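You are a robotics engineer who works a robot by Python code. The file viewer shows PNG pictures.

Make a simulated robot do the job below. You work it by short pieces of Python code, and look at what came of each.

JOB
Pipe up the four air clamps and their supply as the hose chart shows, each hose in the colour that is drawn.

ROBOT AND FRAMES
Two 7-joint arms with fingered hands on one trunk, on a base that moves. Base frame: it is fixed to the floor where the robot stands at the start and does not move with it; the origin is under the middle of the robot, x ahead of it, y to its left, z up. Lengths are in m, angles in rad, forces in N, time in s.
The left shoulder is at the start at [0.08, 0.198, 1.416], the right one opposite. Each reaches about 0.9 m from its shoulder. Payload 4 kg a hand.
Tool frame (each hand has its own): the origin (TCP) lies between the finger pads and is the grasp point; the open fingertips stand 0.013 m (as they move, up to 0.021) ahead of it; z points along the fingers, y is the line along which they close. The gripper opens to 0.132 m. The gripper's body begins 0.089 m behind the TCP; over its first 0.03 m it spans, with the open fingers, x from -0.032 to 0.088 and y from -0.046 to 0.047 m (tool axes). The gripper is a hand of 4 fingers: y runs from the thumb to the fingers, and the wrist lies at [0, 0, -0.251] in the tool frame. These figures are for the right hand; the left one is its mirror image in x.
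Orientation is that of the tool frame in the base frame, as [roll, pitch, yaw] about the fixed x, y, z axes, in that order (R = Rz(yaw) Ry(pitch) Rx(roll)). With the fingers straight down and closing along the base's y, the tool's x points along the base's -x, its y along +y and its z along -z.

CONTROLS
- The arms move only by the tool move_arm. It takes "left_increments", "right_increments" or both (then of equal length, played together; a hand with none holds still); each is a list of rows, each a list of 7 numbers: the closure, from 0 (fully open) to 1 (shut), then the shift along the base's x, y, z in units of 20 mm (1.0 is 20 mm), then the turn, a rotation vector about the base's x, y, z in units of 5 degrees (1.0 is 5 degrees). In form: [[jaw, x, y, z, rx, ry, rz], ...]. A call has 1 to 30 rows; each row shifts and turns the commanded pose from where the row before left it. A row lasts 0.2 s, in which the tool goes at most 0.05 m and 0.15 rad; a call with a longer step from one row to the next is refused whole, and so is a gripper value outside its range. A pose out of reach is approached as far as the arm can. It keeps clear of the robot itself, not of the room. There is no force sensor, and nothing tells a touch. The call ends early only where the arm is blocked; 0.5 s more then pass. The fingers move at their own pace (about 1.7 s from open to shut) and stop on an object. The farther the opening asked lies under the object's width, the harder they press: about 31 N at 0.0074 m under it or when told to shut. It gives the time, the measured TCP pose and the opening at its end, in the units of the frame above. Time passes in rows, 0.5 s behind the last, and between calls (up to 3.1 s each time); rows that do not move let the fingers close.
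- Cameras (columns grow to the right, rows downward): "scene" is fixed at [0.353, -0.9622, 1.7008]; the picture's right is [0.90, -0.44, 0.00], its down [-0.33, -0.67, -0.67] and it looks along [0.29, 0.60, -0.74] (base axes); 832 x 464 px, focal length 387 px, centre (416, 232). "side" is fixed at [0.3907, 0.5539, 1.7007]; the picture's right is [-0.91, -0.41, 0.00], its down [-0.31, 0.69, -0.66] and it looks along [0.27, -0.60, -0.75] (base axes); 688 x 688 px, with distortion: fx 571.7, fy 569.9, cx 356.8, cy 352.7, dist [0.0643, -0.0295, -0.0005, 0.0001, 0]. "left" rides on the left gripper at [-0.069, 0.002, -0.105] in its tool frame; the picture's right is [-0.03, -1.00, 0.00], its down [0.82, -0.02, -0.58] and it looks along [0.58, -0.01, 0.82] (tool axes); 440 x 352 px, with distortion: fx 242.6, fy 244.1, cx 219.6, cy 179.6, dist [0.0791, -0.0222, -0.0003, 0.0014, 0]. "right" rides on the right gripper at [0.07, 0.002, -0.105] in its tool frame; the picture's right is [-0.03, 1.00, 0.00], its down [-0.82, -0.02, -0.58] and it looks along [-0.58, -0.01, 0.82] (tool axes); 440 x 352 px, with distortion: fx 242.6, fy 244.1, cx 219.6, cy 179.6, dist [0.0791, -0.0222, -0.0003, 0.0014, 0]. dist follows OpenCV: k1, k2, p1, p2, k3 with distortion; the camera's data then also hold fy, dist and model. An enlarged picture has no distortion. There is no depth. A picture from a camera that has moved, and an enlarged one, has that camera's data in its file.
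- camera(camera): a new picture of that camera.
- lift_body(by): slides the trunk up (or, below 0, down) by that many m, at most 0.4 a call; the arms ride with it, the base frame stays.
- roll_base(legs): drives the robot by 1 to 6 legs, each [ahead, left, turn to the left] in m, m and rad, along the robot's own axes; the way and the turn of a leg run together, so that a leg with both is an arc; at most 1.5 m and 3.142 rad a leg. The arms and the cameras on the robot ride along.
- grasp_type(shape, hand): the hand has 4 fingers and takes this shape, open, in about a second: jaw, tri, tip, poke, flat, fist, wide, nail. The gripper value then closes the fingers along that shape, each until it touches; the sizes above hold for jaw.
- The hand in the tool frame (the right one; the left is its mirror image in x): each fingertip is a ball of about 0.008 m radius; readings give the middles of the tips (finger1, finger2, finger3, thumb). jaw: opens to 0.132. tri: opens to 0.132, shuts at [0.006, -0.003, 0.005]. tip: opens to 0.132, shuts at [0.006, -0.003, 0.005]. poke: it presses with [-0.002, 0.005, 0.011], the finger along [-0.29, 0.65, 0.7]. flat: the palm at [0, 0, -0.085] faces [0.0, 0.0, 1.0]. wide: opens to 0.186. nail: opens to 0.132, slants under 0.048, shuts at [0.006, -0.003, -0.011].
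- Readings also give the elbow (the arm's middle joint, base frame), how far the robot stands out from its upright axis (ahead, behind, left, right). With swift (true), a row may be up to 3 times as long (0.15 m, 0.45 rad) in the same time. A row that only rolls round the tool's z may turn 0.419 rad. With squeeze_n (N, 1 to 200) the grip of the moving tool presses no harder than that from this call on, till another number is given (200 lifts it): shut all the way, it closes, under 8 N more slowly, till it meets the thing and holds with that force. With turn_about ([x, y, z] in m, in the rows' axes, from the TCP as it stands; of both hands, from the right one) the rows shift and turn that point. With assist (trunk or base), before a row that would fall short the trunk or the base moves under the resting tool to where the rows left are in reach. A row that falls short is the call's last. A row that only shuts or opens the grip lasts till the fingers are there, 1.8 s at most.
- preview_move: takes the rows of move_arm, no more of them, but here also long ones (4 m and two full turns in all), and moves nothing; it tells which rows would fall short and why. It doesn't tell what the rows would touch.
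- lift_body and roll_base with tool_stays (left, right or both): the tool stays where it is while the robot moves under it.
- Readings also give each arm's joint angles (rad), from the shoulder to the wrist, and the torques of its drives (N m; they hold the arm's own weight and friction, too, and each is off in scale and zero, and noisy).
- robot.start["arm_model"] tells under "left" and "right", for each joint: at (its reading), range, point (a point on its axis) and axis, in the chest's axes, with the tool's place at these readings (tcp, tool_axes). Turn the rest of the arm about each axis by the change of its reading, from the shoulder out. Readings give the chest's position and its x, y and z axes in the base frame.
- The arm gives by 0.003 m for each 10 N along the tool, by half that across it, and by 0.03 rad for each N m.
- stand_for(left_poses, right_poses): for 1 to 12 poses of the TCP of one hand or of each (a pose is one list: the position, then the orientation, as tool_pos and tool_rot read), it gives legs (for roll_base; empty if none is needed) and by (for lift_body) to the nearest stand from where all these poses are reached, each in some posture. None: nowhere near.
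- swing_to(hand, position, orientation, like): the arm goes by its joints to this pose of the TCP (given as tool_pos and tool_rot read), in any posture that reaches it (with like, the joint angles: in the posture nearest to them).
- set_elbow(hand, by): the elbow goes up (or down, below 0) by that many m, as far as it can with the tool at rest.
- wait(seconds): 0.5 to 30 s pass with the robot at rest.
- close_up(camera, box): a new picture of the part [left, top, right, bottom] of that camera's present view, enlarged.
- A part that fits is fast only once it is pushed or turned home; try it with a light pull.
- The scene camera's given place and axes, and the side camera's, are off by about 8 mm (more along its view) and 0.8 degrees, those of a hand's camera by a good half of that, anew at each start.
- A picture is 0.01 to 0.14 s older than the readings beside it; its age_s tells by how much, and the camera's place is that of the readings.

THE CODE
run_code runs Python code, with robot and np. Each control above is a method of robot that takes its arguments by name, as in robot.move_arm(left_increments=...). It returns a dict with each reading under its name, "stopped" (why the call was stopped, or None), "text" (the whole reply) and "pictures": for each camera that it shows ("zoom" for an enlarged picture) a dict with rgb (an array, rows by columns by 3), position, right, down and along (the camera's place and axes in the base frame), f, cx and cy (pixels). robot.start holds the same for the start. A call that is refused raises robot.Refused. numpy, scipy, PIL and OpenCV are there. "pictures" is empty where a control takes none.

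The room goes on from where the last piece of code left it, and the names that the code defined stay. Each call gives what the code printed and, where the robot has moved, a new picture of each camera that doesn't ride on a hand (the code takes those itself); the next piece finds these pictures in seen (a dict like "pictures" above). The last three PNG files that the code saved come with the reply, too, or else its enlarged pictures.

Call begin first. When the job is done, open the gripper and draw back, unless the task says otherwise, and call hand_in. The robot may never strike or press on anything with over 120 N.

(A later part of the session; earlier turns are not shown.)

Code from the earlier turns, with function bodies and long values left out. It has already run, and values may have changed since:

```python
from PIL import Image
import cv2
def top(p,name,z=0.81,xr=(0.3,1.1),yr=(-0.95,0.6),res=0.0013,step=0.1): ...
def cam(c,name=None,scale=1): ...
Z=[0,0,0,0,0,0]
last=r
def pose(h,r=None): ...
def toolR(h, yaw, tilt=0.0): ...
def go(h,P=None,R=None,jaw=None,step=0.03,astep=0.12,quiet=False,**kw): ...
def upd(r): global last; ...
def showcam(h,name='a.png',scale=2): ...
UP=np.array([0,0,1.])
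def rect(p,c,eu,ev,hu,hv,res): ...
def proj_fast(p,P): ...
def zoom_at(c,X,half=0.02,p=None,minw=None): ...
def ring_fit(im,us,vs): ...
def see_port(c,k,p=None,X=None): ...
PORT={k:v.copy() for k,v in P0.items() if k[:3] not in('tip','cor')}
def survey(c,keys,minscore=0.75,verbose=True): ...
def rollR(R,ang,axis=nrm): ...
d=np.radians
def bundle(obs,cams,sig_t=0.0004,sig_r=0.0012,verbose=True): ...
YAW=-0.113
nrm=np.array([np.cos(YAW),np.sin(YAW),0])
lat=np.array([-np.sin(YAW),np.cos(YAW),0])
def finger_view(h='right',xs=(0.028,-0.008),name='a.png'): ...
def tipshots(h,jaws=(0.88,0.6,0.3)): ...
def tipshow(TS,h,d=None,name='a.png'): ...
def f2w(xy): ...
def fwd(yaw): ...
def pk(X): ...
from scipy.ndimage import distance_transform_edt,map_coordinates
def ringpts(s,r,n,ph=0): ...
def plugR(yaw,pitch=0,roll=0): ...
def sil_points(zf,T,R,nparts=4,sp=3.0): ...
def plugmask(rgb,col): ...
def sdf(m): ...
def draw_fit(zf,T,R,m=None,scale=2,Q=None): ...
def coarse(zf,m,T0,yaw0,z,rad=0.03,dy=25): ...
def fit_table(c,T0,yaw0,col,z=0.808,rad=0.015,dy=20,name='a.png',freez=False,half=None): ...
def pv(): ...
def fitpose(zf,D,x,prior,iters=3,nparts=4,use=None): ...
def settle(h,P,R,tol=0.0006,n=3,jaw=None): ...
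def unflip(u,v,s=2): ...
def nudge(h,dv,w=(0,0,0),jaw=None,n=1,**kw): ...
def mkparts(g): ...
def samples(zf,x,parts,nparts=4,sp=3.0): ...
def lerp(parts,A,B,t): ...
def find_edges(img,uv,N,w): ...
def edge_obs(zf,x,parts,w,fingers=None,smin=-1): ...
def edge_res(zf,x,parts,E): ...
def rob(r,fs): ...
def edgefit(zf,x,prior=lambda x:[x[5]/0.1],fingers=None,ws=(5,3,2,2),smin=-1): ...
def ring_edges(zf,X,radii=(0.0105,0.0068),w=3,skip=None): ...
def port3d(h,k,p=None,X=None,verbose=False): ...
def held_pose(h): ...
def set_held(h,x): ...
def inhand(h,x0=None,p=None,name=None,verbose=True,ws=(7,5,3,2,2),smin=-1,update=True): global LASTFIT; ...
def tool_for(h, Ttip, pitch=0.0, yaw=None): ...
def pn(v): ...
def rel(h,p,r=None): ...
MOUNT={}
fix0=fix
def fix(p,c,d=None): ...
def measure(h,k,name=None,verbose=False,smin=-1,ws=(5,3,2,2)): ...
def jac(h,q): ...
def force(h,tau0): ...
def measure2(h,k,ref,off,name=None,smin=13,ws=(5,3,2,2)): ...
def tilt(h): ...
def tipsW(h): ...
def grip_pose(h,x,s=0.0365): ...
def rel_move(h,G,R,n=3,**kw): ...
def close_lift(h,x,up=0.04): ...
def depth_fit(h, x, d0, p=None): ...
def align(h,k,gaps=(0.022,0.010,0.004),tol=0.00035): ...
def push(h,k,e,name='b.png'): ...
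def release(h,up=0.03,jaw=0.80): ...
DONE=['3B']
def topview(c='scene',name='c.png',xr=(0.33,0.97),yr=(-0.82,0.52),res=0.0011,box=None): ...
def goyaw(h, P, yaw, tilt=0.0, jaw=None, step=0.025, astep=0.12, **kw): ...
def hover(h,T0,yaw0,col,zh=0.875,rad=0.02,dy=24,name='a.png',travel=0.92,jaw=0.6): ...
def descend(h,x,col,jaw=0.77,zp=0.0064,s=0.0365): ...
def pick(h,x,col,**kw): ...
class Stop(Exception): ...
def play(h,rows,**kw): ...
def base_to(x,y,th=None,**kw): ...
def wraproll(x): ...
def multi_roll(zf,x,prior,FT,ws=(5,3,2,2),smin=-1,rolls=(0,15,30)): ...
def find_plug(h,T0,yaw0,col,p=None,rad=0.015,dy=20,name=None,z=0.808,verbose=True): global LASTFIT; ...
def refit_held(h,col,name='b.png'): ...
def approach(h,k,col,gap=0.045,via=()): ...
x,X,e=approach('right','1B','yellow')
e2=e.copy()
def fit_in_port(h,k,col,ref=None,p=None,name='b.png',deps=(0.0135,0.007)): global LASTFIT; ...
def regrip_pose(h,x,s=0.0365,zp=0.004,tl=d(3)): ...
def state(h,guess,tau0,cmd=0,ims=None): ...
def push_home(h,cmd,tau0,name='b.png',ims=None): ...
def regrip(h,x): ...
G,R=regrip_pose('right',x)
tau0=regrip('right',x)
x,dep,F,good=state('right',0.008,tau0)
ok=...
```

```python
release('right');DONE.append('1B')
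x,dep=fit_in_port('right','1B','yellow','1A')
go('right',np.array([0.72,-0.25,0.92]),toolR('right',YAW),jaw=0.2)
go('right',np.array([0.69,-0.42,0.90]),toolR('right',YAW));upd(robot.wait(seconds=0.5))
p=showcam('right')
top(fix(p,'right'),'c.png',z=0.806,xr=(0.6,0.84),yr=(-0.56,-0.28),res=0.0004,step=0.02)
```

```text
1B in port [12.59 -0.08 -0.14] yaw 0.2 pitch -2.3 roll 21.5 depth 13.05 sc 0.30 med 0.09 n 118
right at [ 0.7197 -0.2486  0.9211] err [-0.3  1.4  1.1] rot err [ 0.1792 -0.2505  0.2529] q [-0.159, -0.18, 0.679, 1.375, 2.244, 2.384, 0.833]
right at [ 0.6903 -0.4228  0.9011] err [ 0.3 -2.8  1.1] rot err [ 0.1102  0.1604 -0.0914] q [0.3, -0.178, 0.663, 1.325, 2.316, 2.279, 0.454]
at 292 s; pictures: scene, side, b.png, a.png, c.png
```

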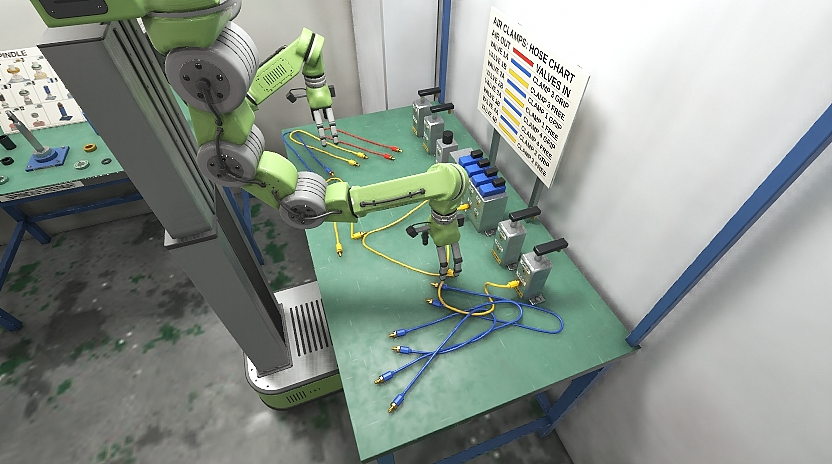

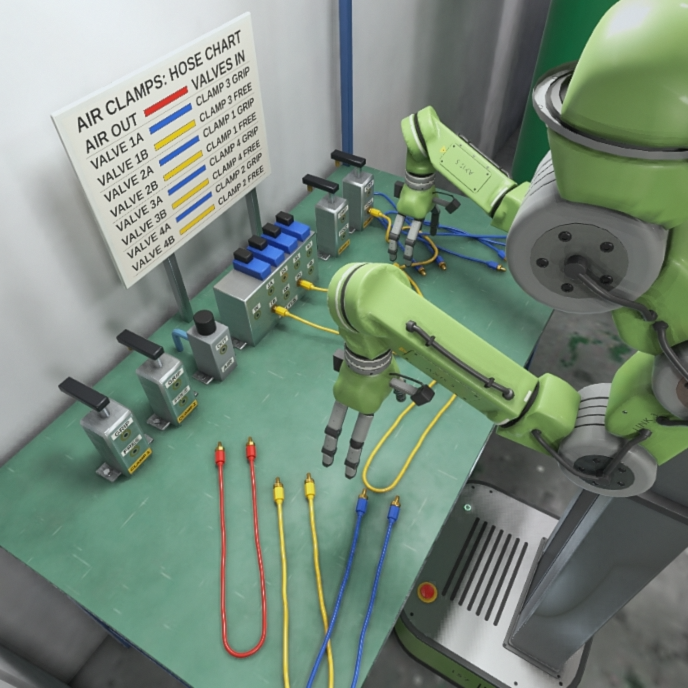

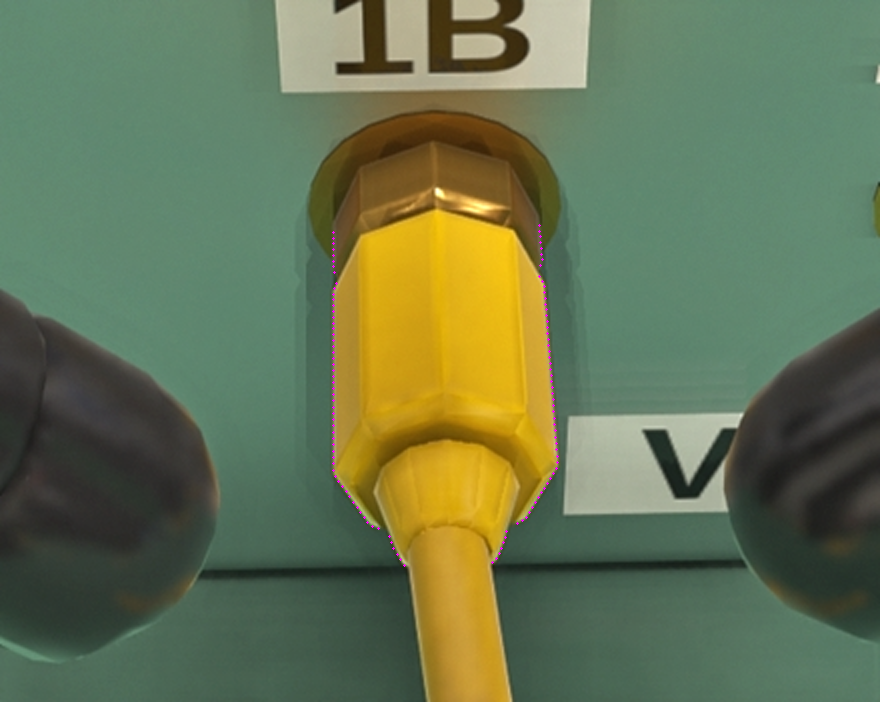

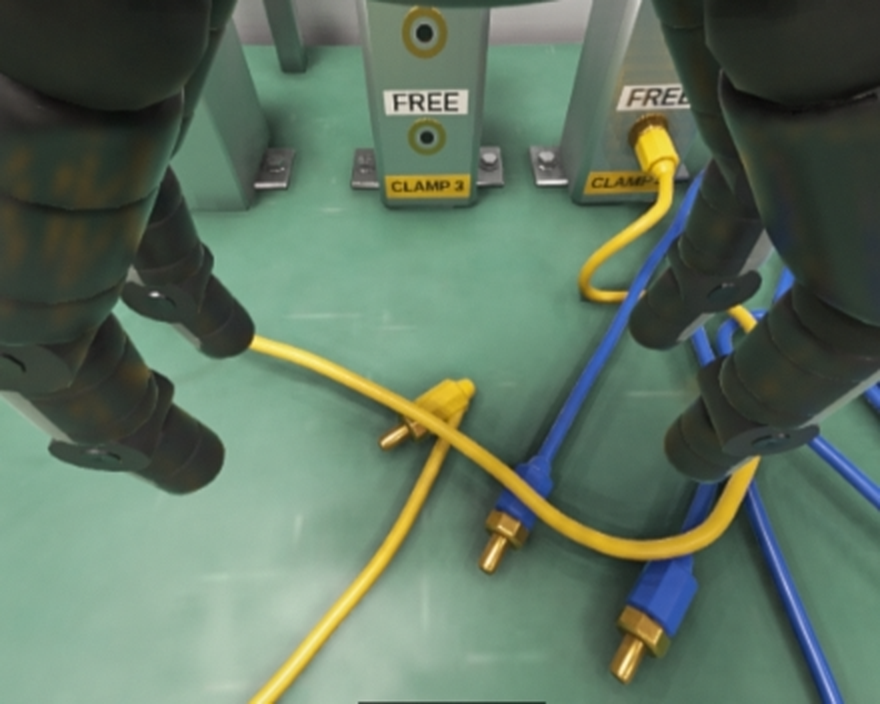

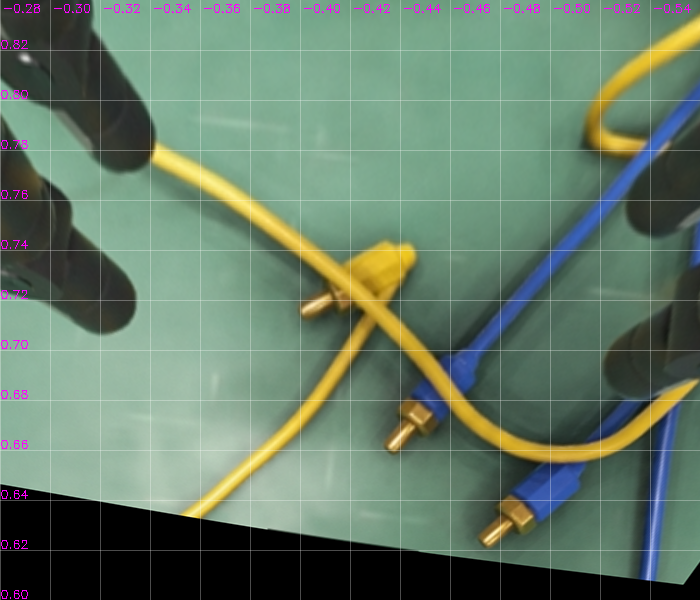

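```python
def hose_pts(h,p,col,c,yaw,z=0.803,half=0.03,wid=0.025):
    pf=fix(p,h);f_=fwd(yaw);l_=np.cross(UP,f_)
    im,us,vs=rect(pf,np.r_[c[:2],z],f_,l_,half,wid,0.0004);m=plugmask(im,col)
    pts=[]
    for i in range(0,len(us),5):
        j=np.where(m[:,i])[0]
        if 8<len(j)<26 and j[-1]-j[0]<26: pts.append((us[i],vs[j].mean()))
    pts=np.array(pts);k=np.polyfit(pts[:,0],pts[:,1],1)
    return np.r_[c[:2],z]+l_*k[1],yaw+np.arctan(k[0]),len(pts)
c,hy,n=hose_pts('right',p,'yellow',np.array([0.661,-0.385]),d(-44),half=0.02,wid=0.015);print(c,np.degrees(hy),n)
R=toolR('right',hy)
go('right',np.r_[c[:2],0.87],R,jaw=0.78)
go('right',np.r_[c[:2],0.835],R,step=0.01);upd(robot.wait(seconds=0.5))
p=cam('right');c,hy,n=hose_pts('right',p,'yellow',c,hy,half=0.02,wid=0.012);print(c,np.degrees(hy),n)
tau0=np.array(last['right_joint torques'])
def touch_down(h,tau0,n=5,lim=-2.0):
    for i in range(n):
        F=force(h,tau0)
        if F[2]<lim: break
        nudge(h,-0.001*UP)
    print('touch',np.round(force(h,tau0),1),pose(h)[0])
rel_move('right',np.r_[c[:2],0.8145],toolR('right',hy),n=5);upd(robot.wait(seconds=0.5))
touch_down('right',tau0)
play('right',[[0.88]+Z]*2+[[0.95]+Z]*2+[[1.0]+Z]*3,squeeze_n=10);print(last['right_fingertips'])
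showcam('right')
```

```text
[ 0.6601 -0.386   0.803 ] -47.759745456003905 21
right at [ 0.6602 -0.3848  0.8674] err [ 0.1394  1.1728 -2.6   ] rot err [0.1959 0.2103 0.2849] q [0.236, -0.244, 0.515, 1.494, 2.363, 2.208, 1.278]
right at [ 0.6607 -0.3857  0.8352] err [0.6394 0.2728 0.2   ] rot err [-0.2657  0.0363  0.2273] q [0.232, -0.211, 0.433, 1.456, 2.44, 2.063, 1.365]
[ 0.6601 -0.3859  0.803 ] -47.7374224261543 21
touch [ 0.1  0.2 -2.2] [ 0.6601 -0.3864  0.8146]
[[0.0183, 0.0059, 0.0039], [-0.0189, 0.0052, 0.0038], [-0.0182, -0.0067, 0.0035], [0.0199, -0.0068, 0.0031]]
at 300 s; pictures: scene, side, a.png
```

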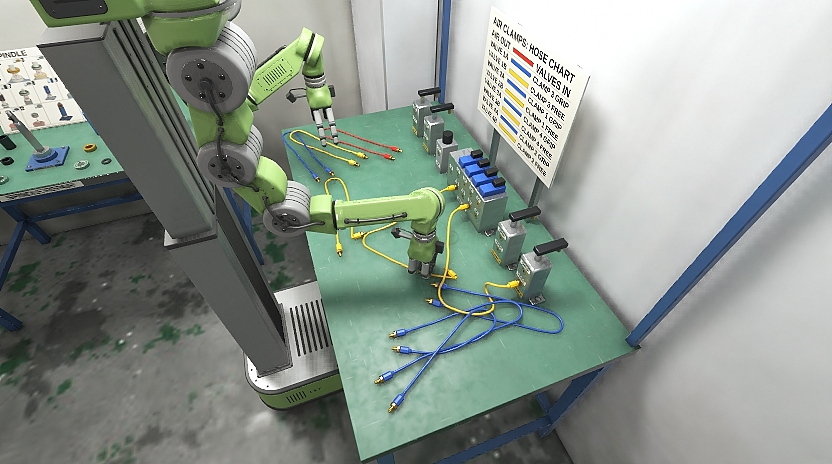

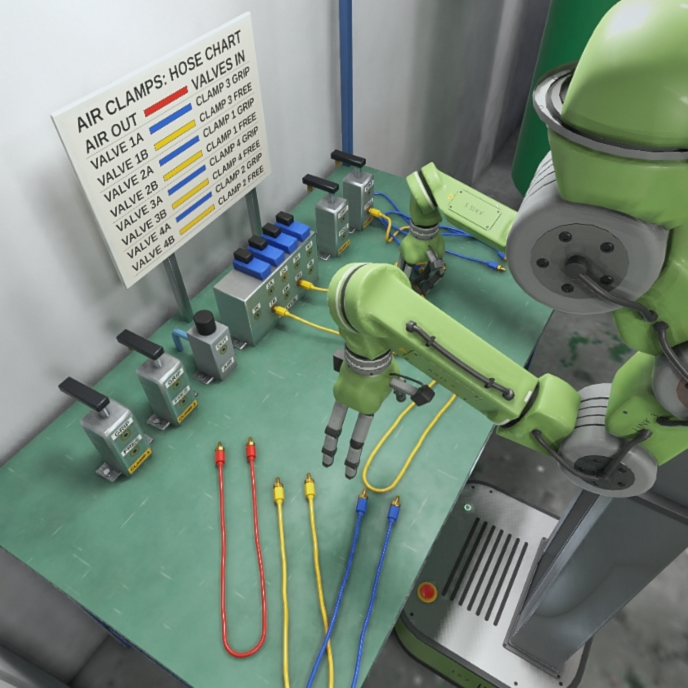

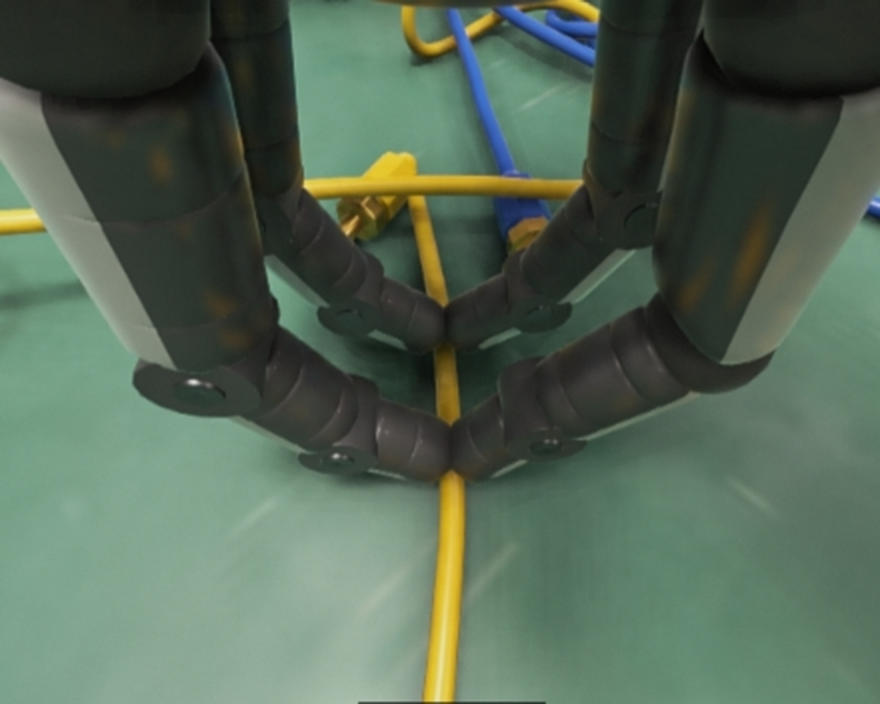

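```python
nudge('right',0.004*UP,n=2)
nudge('right',np.array([-0.02,0.012,0]),n=4);upd(robot.wait(seconds=0.5))
showcam('right');print(last['right_fingertips'])
```

```text
[[0.0183, 0.0059, 0.0039], [-0.0189, 0.0052, 0.0038], [-0.0182, -0.0067, 0.0035], [0.0187, -0.0065, 0.0036]]
at 303 s; pictures: scene, side, a.png
```

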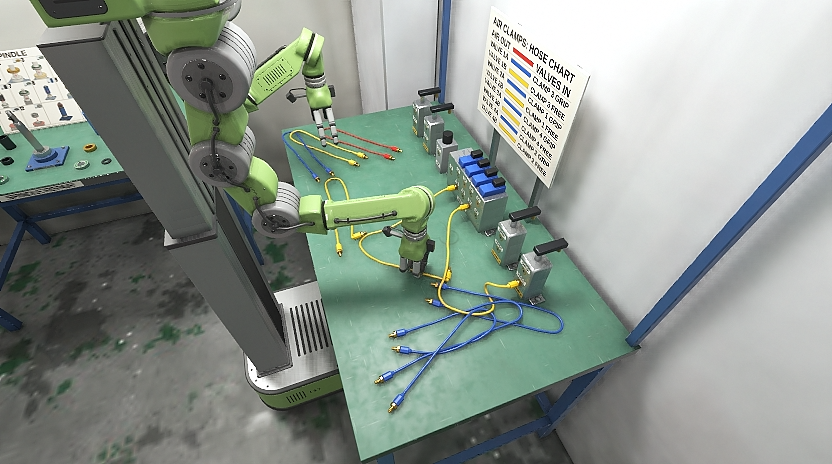

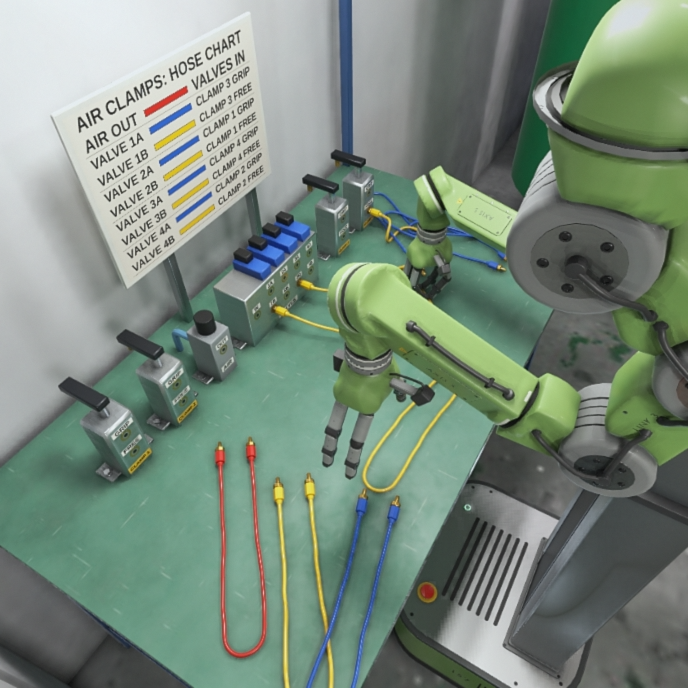

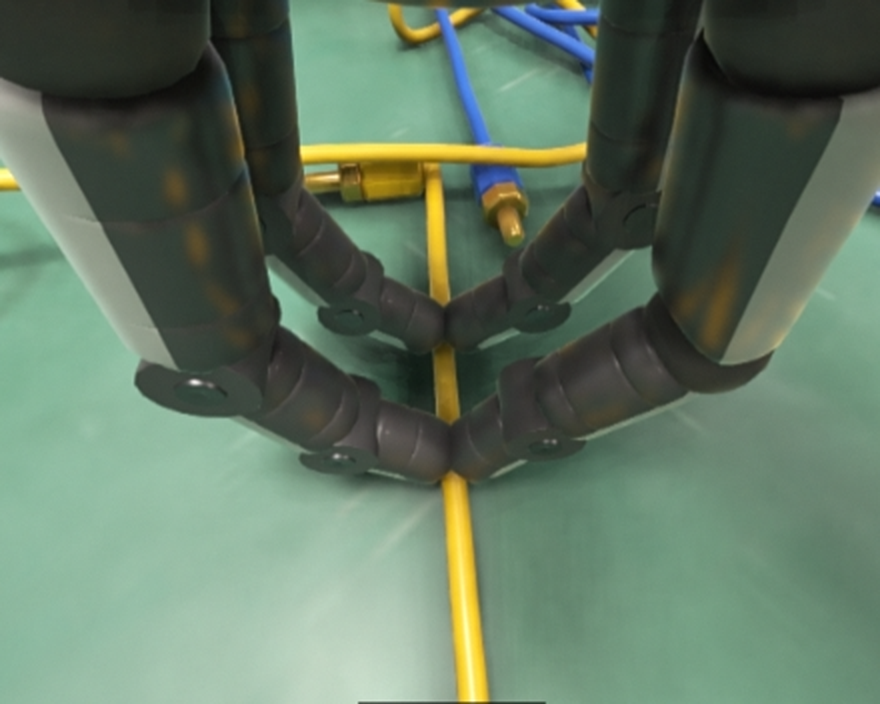

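```python
base_to(0.18,-0.055,tool_stays='right')
Pt,Rt=pose('right')
go('right',Pt+np.array([-0.075,0.012,0.001]),toolR('right',d(-35)),step=0.006);upd(robot.wait(seconds=0.5))
showcam('right');print(last['right_fingertips'])
```

```text
base [0.1804, -0.0563, -0.102] L [0.4778, 0.1337, 1.0011] R [0.6424, -0.3737, 0.8169]
right at [ 0.5665 -0.3621  0.8175] err [-0.9 -0.4 -0.4] rot err [ 0.3889 -0.2031 -0.1565] q [0.206, -0.211, 0.403, 1.433, 2.492, 1.986, 1.22]
[[0.0183, 0.0059, 0.0039], [-0.0189, 0.0052, 0.0038], [-0.0182, -0.0067, 0.0035], [0.0183, -0.0074, 0.0037]]
at 309 s; pictures: scene, side, a.png
```

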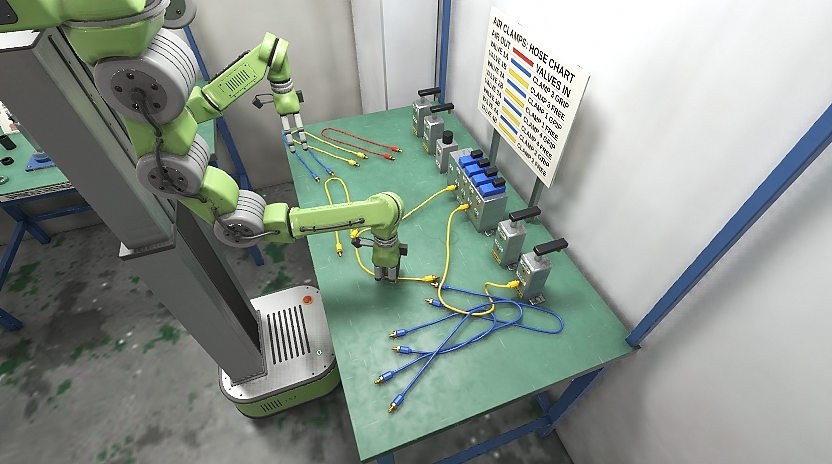

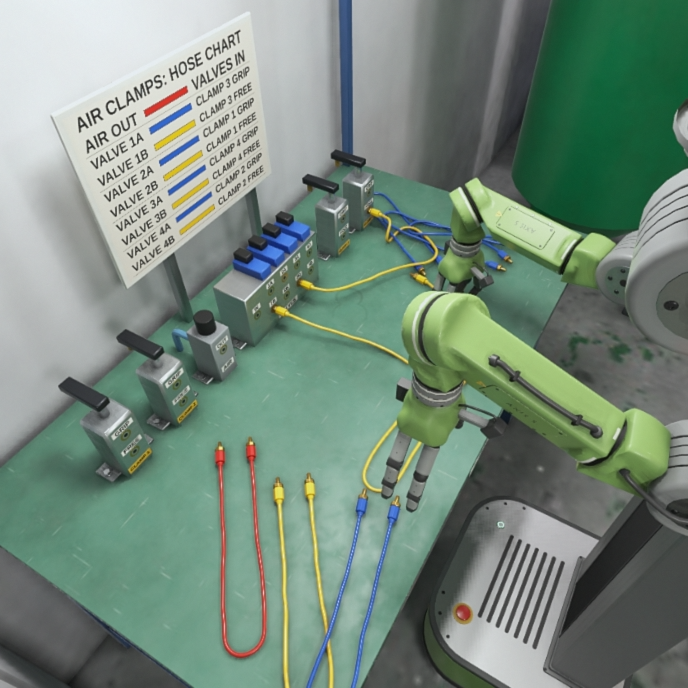

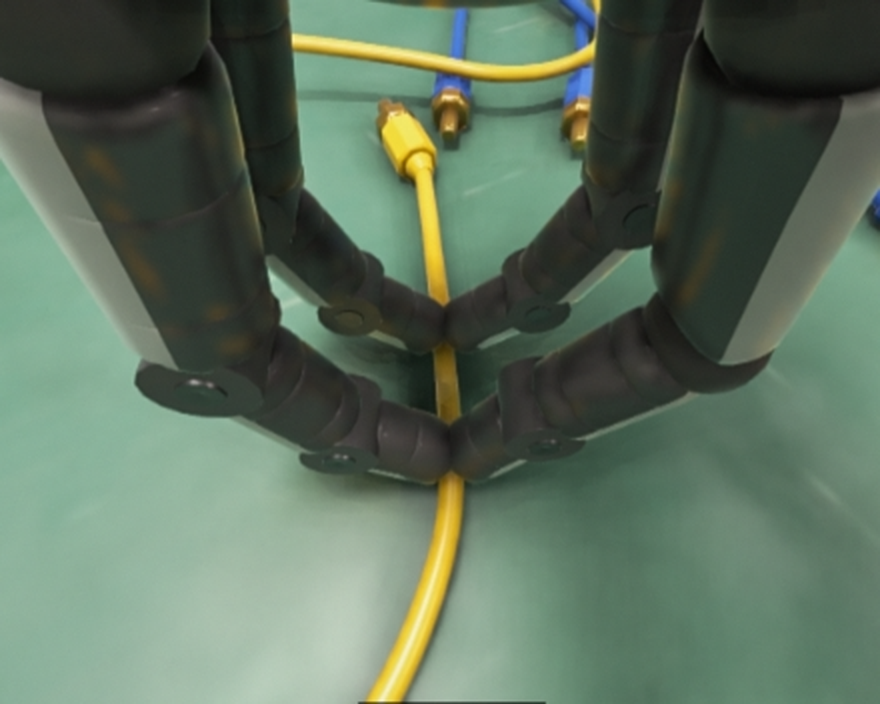

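```python
Pt,Rt=pose('right')
go('right',Pt+np.array([-0.015,0.022,-0.003]),toolR('right',d(-30)),step=0.006)
play('right',[[0.95]+Z]*2+[[0.88]+Z]*2+[[0.78]+Z]*2,squeeze_n=200);upd(robot.wait(seconds=1.0))
p=showcam('right')
def auto_plug(h,p,col,near,rmax=0.08,z=0.808):
    # coarse place of a plug: the brass blob nearest to 'near' and the thick coloured body next to it
    pf=fix(p,h) if h in MOUNT else fix0(p,h);res=0.0005
    im,us,vs=rect(pf,np.r_[near[:2],z],np.array([1.,0,0]),np.array([0,1.,0]),rmax,rmax,res)
    m=plugmask(im,col);D=distance_transform_edt(m)*res
    thick=(D>0.0055).astype(np.uint8);n,lab,st,ce=cv2.connectedComponentsWithStats(thick)
    out=[]
    for i in range(1,n):
        if st[i,4]<40: continue
        jj,ii=np.where(lab==i);P=np.c_[us[ii],vs[jj]];c=P.mean(0);w,V=np.linalg.eigh(np.cov((P-c).T));a=V[:,1]
        def wid(s):
            q=(c+a*s+rmax)/res;return map_coordinates(m.astype(float),[[q[1]],[q[0]]],order=0)[0]
        if sum(wid(s) for s in np.arange(0.032,0.05,0.002))>sum(wid(-s) for s in np.arange(0.032,0.05,0.002)): a=-a
        out.append((np.linalg.norm(c),near[:2]+c+a*0.029,np.arctan2(a[1],a[0])))
    out.sort(key=lambda t:t[0]);return [(o[1],round(np.degrees(o[2]),1)) for o in out]
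print(auto_plug('right',p,'yellow',np.array([0.655,-0.395])))
```

```text
right at [ 0.5515 -0.3399  0.8153] err [-0.2  0.1  1.1] rot err [-0.0792  0.0454  0.3441] q [0.148, -0.278, 0.41, 1.487, 2.491, 1.979, 1.183]
[(array([ 0.614 , -0.4302]), np.float64(-163.5)), (array([ 0.694 , -0.4646]), np.float64(-39.1)), (array([ 0.6937, -0.475 ]), np.float64(-145.4))]
at 314 s; pictures: scene, side, a.png
```

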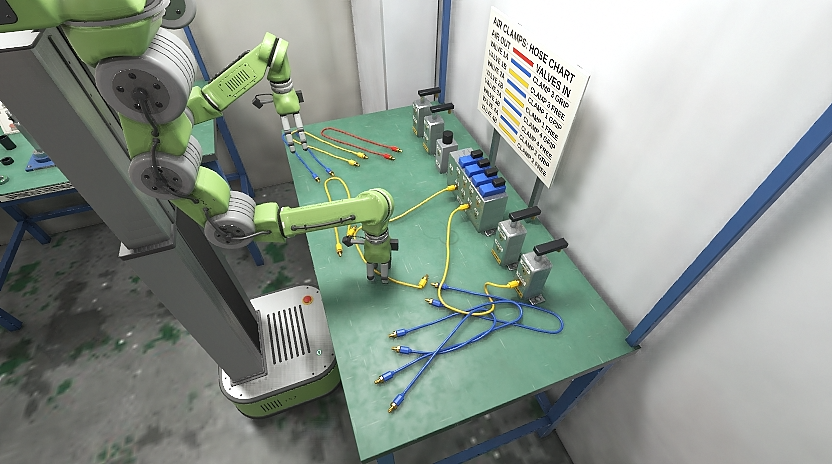

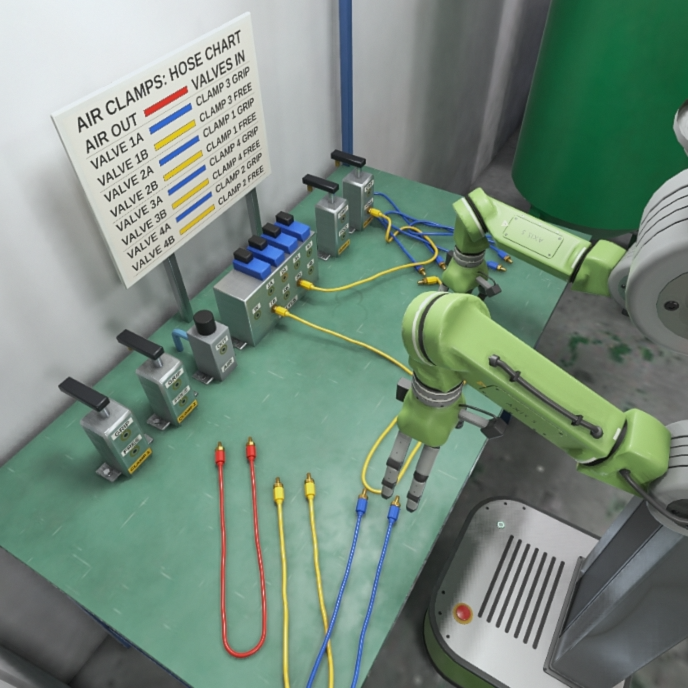

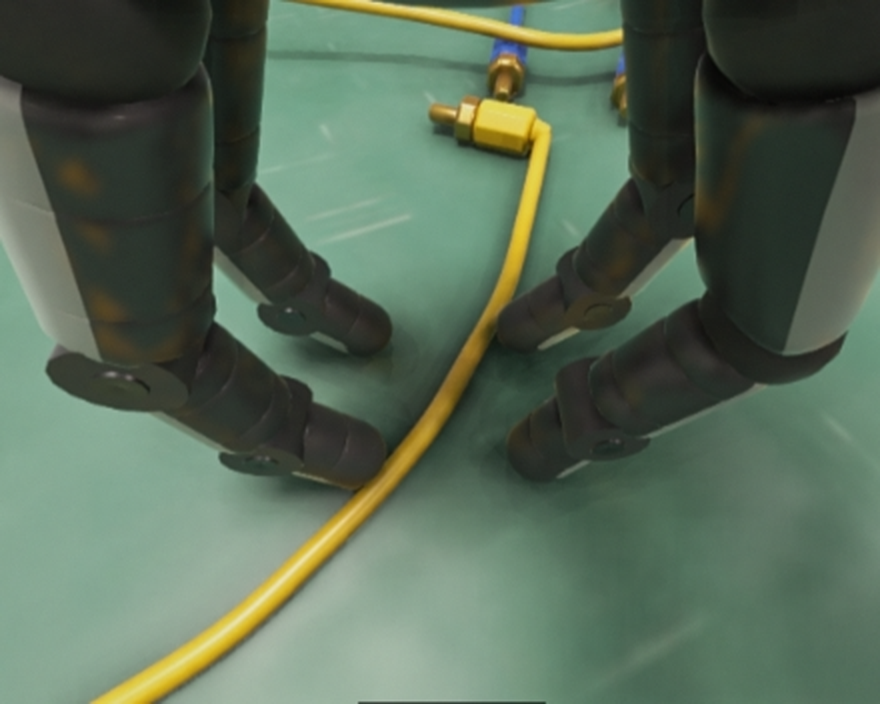

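```python
Pt,Rt=pose('right');print(Pt)
hy=d(-62)
go('right',Pt+np.array([0.005,-0.012,0]),toolR('right',hy),step=0.005,astep=0.08);upd(robot.wait(seconds=0.5))
a=cam('right')['rgb'][::-1,::-1]
tau0=np.array(last['right_joint torques']);touch_down('right',tau0,3,-1.2)
play('right',[[0.88]+Z]*2+[[0.95]+Z]*2+[[1.0]+Z]*3,squeeze_n=10)
nudge('right',0.004*UP,n=2)
nudge('right',np.array([-0.04,0.035,0]),n=9);upd(robot.wait(seconds=0.5))
b=cam('right')['rgb'][::-1,::-1]
Image.fromarray(np.hstack([a,b])).resize((1320,528),Image.LANCZOS).save('a.png');print(pose('right')[0])
topview(xr=(0.35,0.85),yr=(-0.6,0.0),res=0.0007,box=[300,190,500,340])
```

```text
[ 0.5515 -0.3399  0.8151]
right at [ 0.555  -0.3527  0.8156] err [-1.5 -0.8  0.5] rot err [ 0.0347  0.0569 -0.028 ] q [0.182, -0.234, 0.37, 1.489, 2.485, 1.988, 1.71]
touch [ 0.1  0.1 -1.5] [ 0.5563 -0.3525  0.8147]
[ 0.5155 -0.317   0.8198]
at 323 s; pictures: scene, side, a.png, c.png
```

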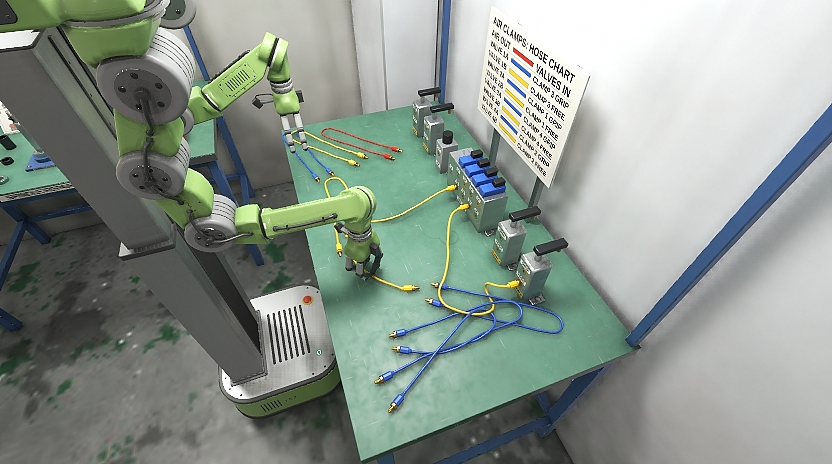

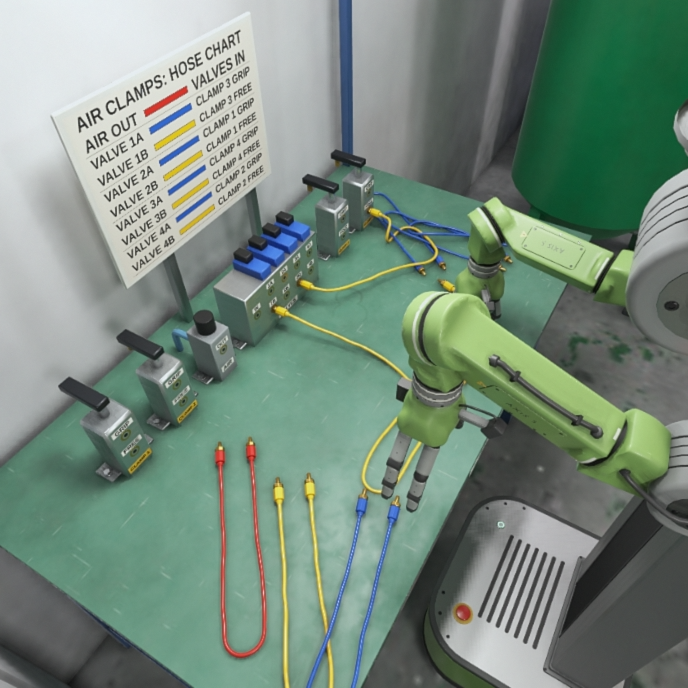

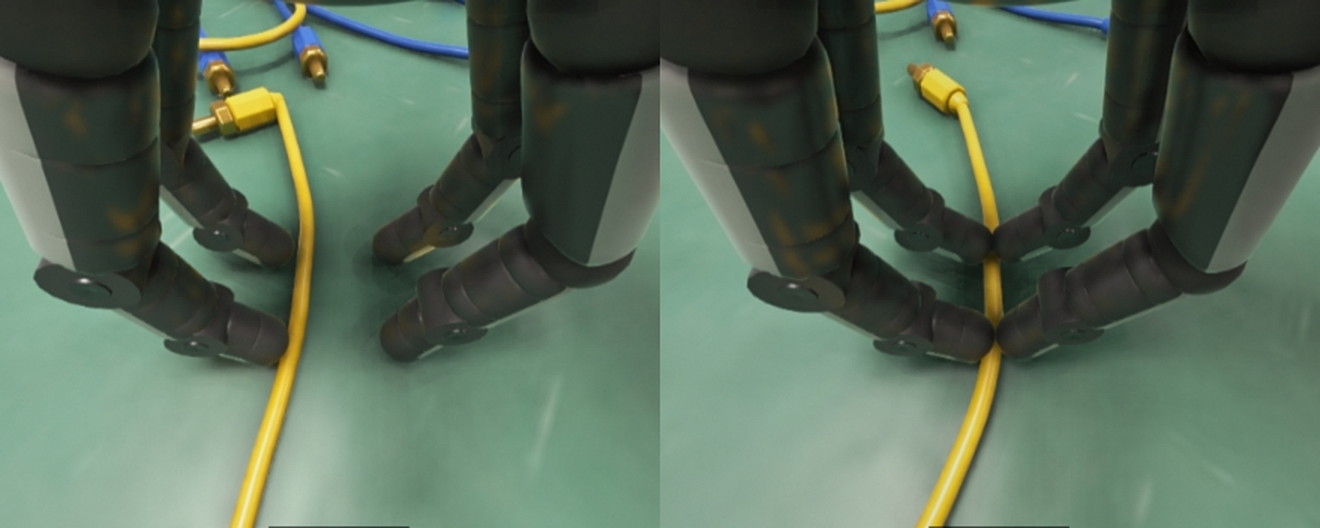

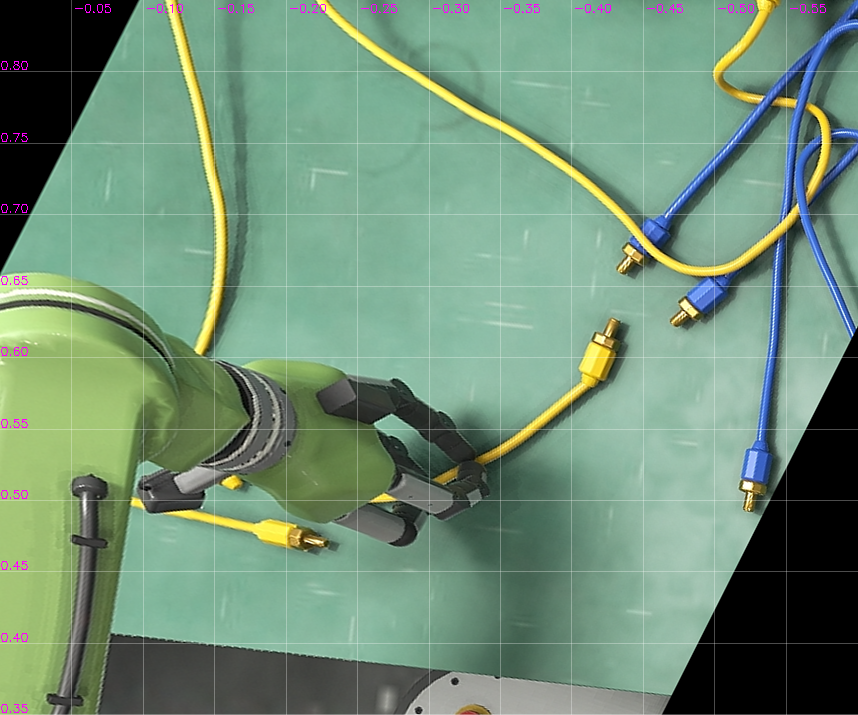

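```python
nudge('right',-0.003*UP,n=2)
play('right',[[0.96]+Z]*2+[[0.91]+Z]*3,squeeze_n=200);upd(robot.wait(seconds=0.5));print(last['right_fingertips'])
a=cam('right')['rgb'][::-1,::-1]
z0=pose('right')[0][2]
go('right',np.array([0.536,-0.351,0.815]),toolR('right',d(-58)),step=0.006);upd(robot.wait(seconds=0.5))
b=cam('right')['rgb'][::-1,::-1]
Image.fromarray(np.hstack([a,b])).resize((1320,528),Image.LANCZOS).save('a.png')
```

```text
[[0.0172, 0.0141, 0.0054], [-0.0173, 0.0131, 0.0064], [-0.0182, -0.0147, 0.0052], [0.0181, -0.0136, 0.0054]]
right at [ 0.5359 -0.3506  0.816 ] err [-0.1  0.4  1. ] rot err [-0.2365  0.1626 -0.0748] q [0.192, -0.298, 0.382, 1.543, 2.482, 1.991, 1.63]
at 328 s; pictures: scene, side, a.png
```

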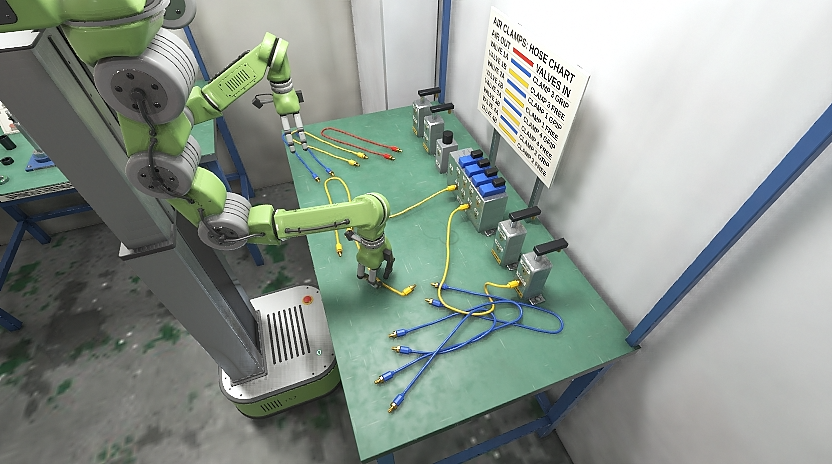

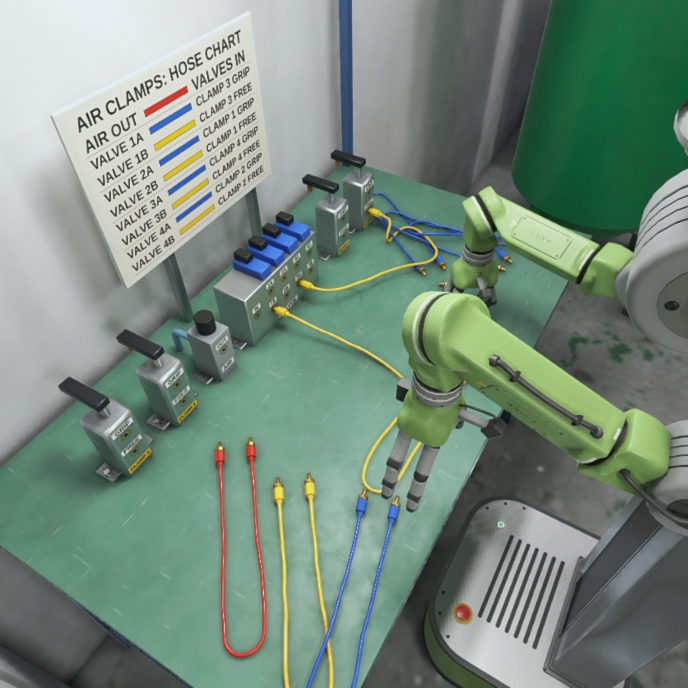

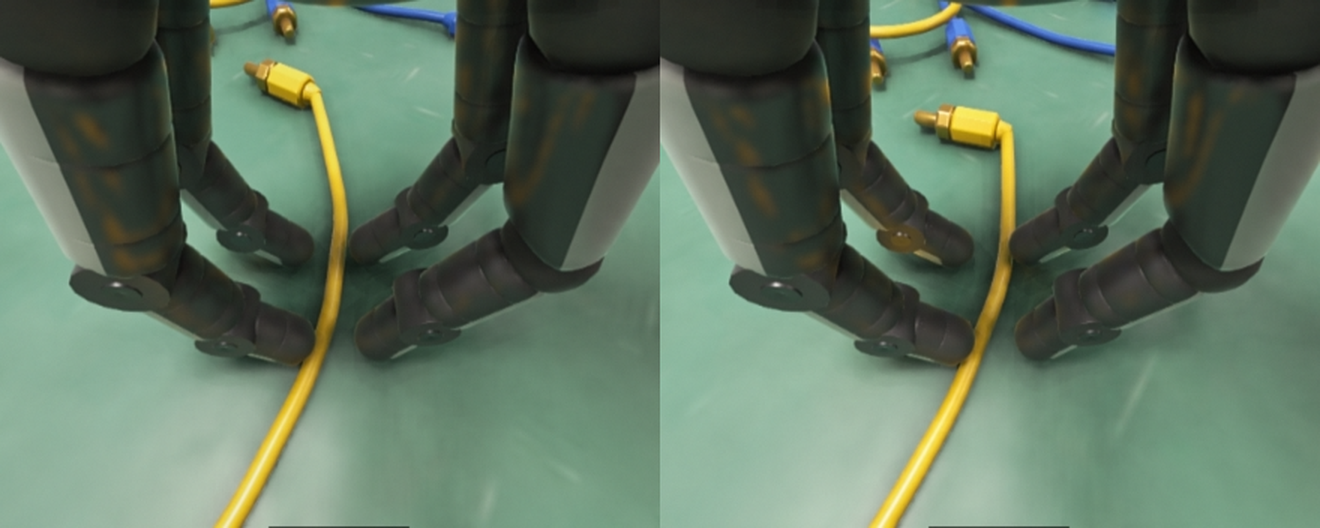

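```python
play('right',[[0.85]+Z]*2+[[0.78]+Z]*2+[[0.7]+Z]*2)
nudge('right',0.03*UP,n=5)
go('right',np.array([0.565,-0.43,0.865]),toolR('right',d(25)),jaw=0.55);upd(robot.wait(seconds=1.0))
p=showcam('right')
top(fix(p,'right'),'c.png',z=0.808,xr=(0.5,0.72),yr=(-0.56,-0.3),res=0.0004,step=0.02)
```

```text
right at [ 0.5666 -0.4294  0.8649] err [ 1.6  0.6 -0.1] rot err [0.3665 0.1078 0.0151] q [0.384, -0.229, 0.616, 1.337, 2.407, 2.14, -0.096]
at 335 s; pictures: scene, side, a.png, c.png
```

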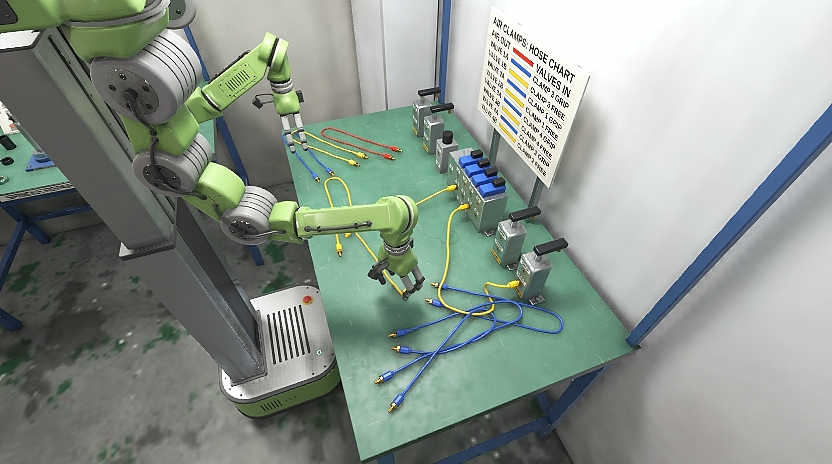

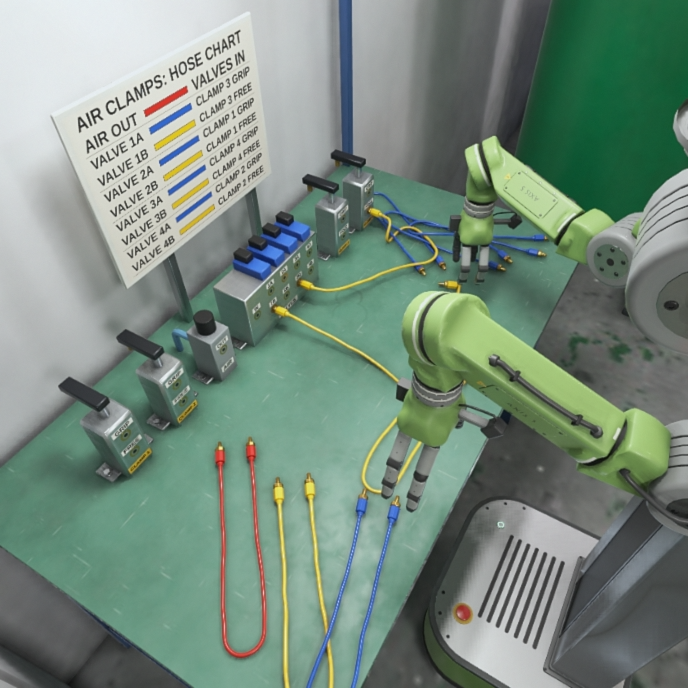

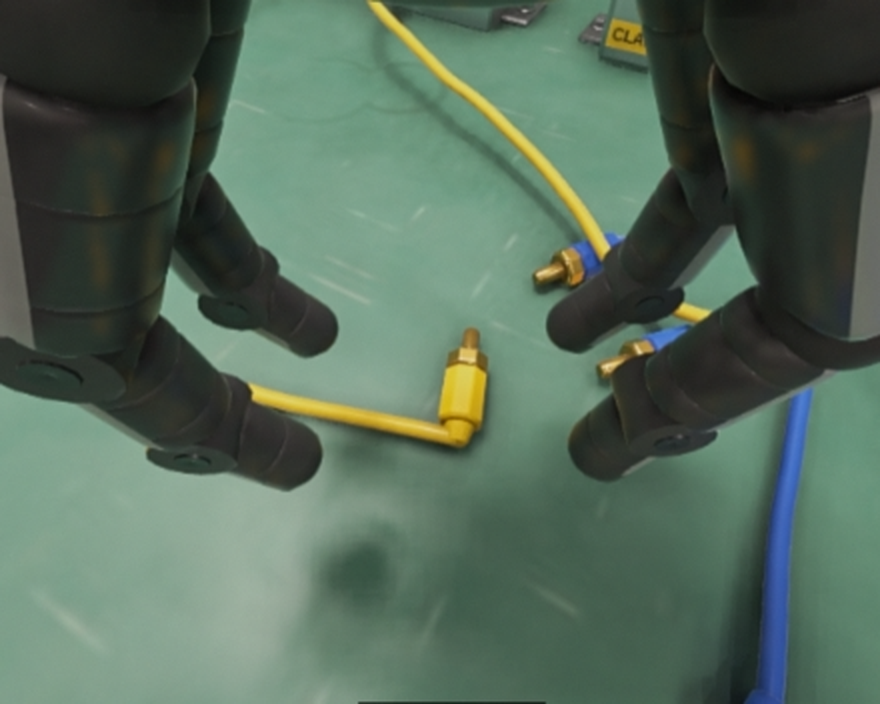

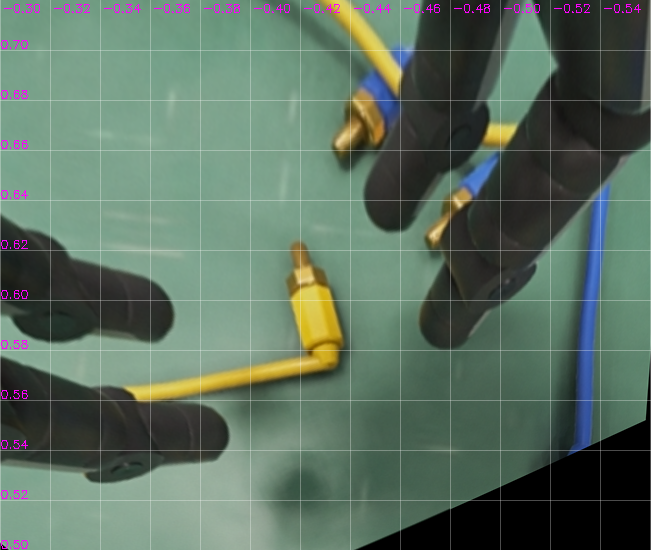

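```python
x=find_plug('right',np.array([0.623,-0.419]),d(14),'yellow',p,name='b.png')
x=descend('right',x,'yellow',jaw=0.79,zp=0.006,s=0.0355)
close_lift('right',x);xx=refit_held('right','yellow');showcam('right')
```

```text
plug tip [ 0.623  -0.4182  0.8067] ypr [14.9 -1.4 -0.2] med 0.12 n 199
plug tip [ 0.6208 -0.4205  0.8074] ypr [14.9 -1.4 -0.1] med 0.09 n 190
plug ypr [15.  -1.1 -0.1] in tool tip [-53.7  -0.1   7.5] pinch s 35.7 y -0.3 z 6.7 relpitch -1.2 med 0.09 n 198
  F [-0.1 -1.4 -4.8]
tips [[0.0183, 0.005, 0.0056], [-0.0178, 0.0117, 0.0038], [-0.0178, -0.0115, 0.0043], [0.0183, -0.003, 0.0051]]
plug ypr [15.  -1.2 -0.2] in tool tip [-54.7  -0.1   7.7] pinch s 36.7 y -0.3 z 7.0 relpitch -1.1 med 0.20 n 123
at 347 s; pictures: scene, side, b.png, a.png
```

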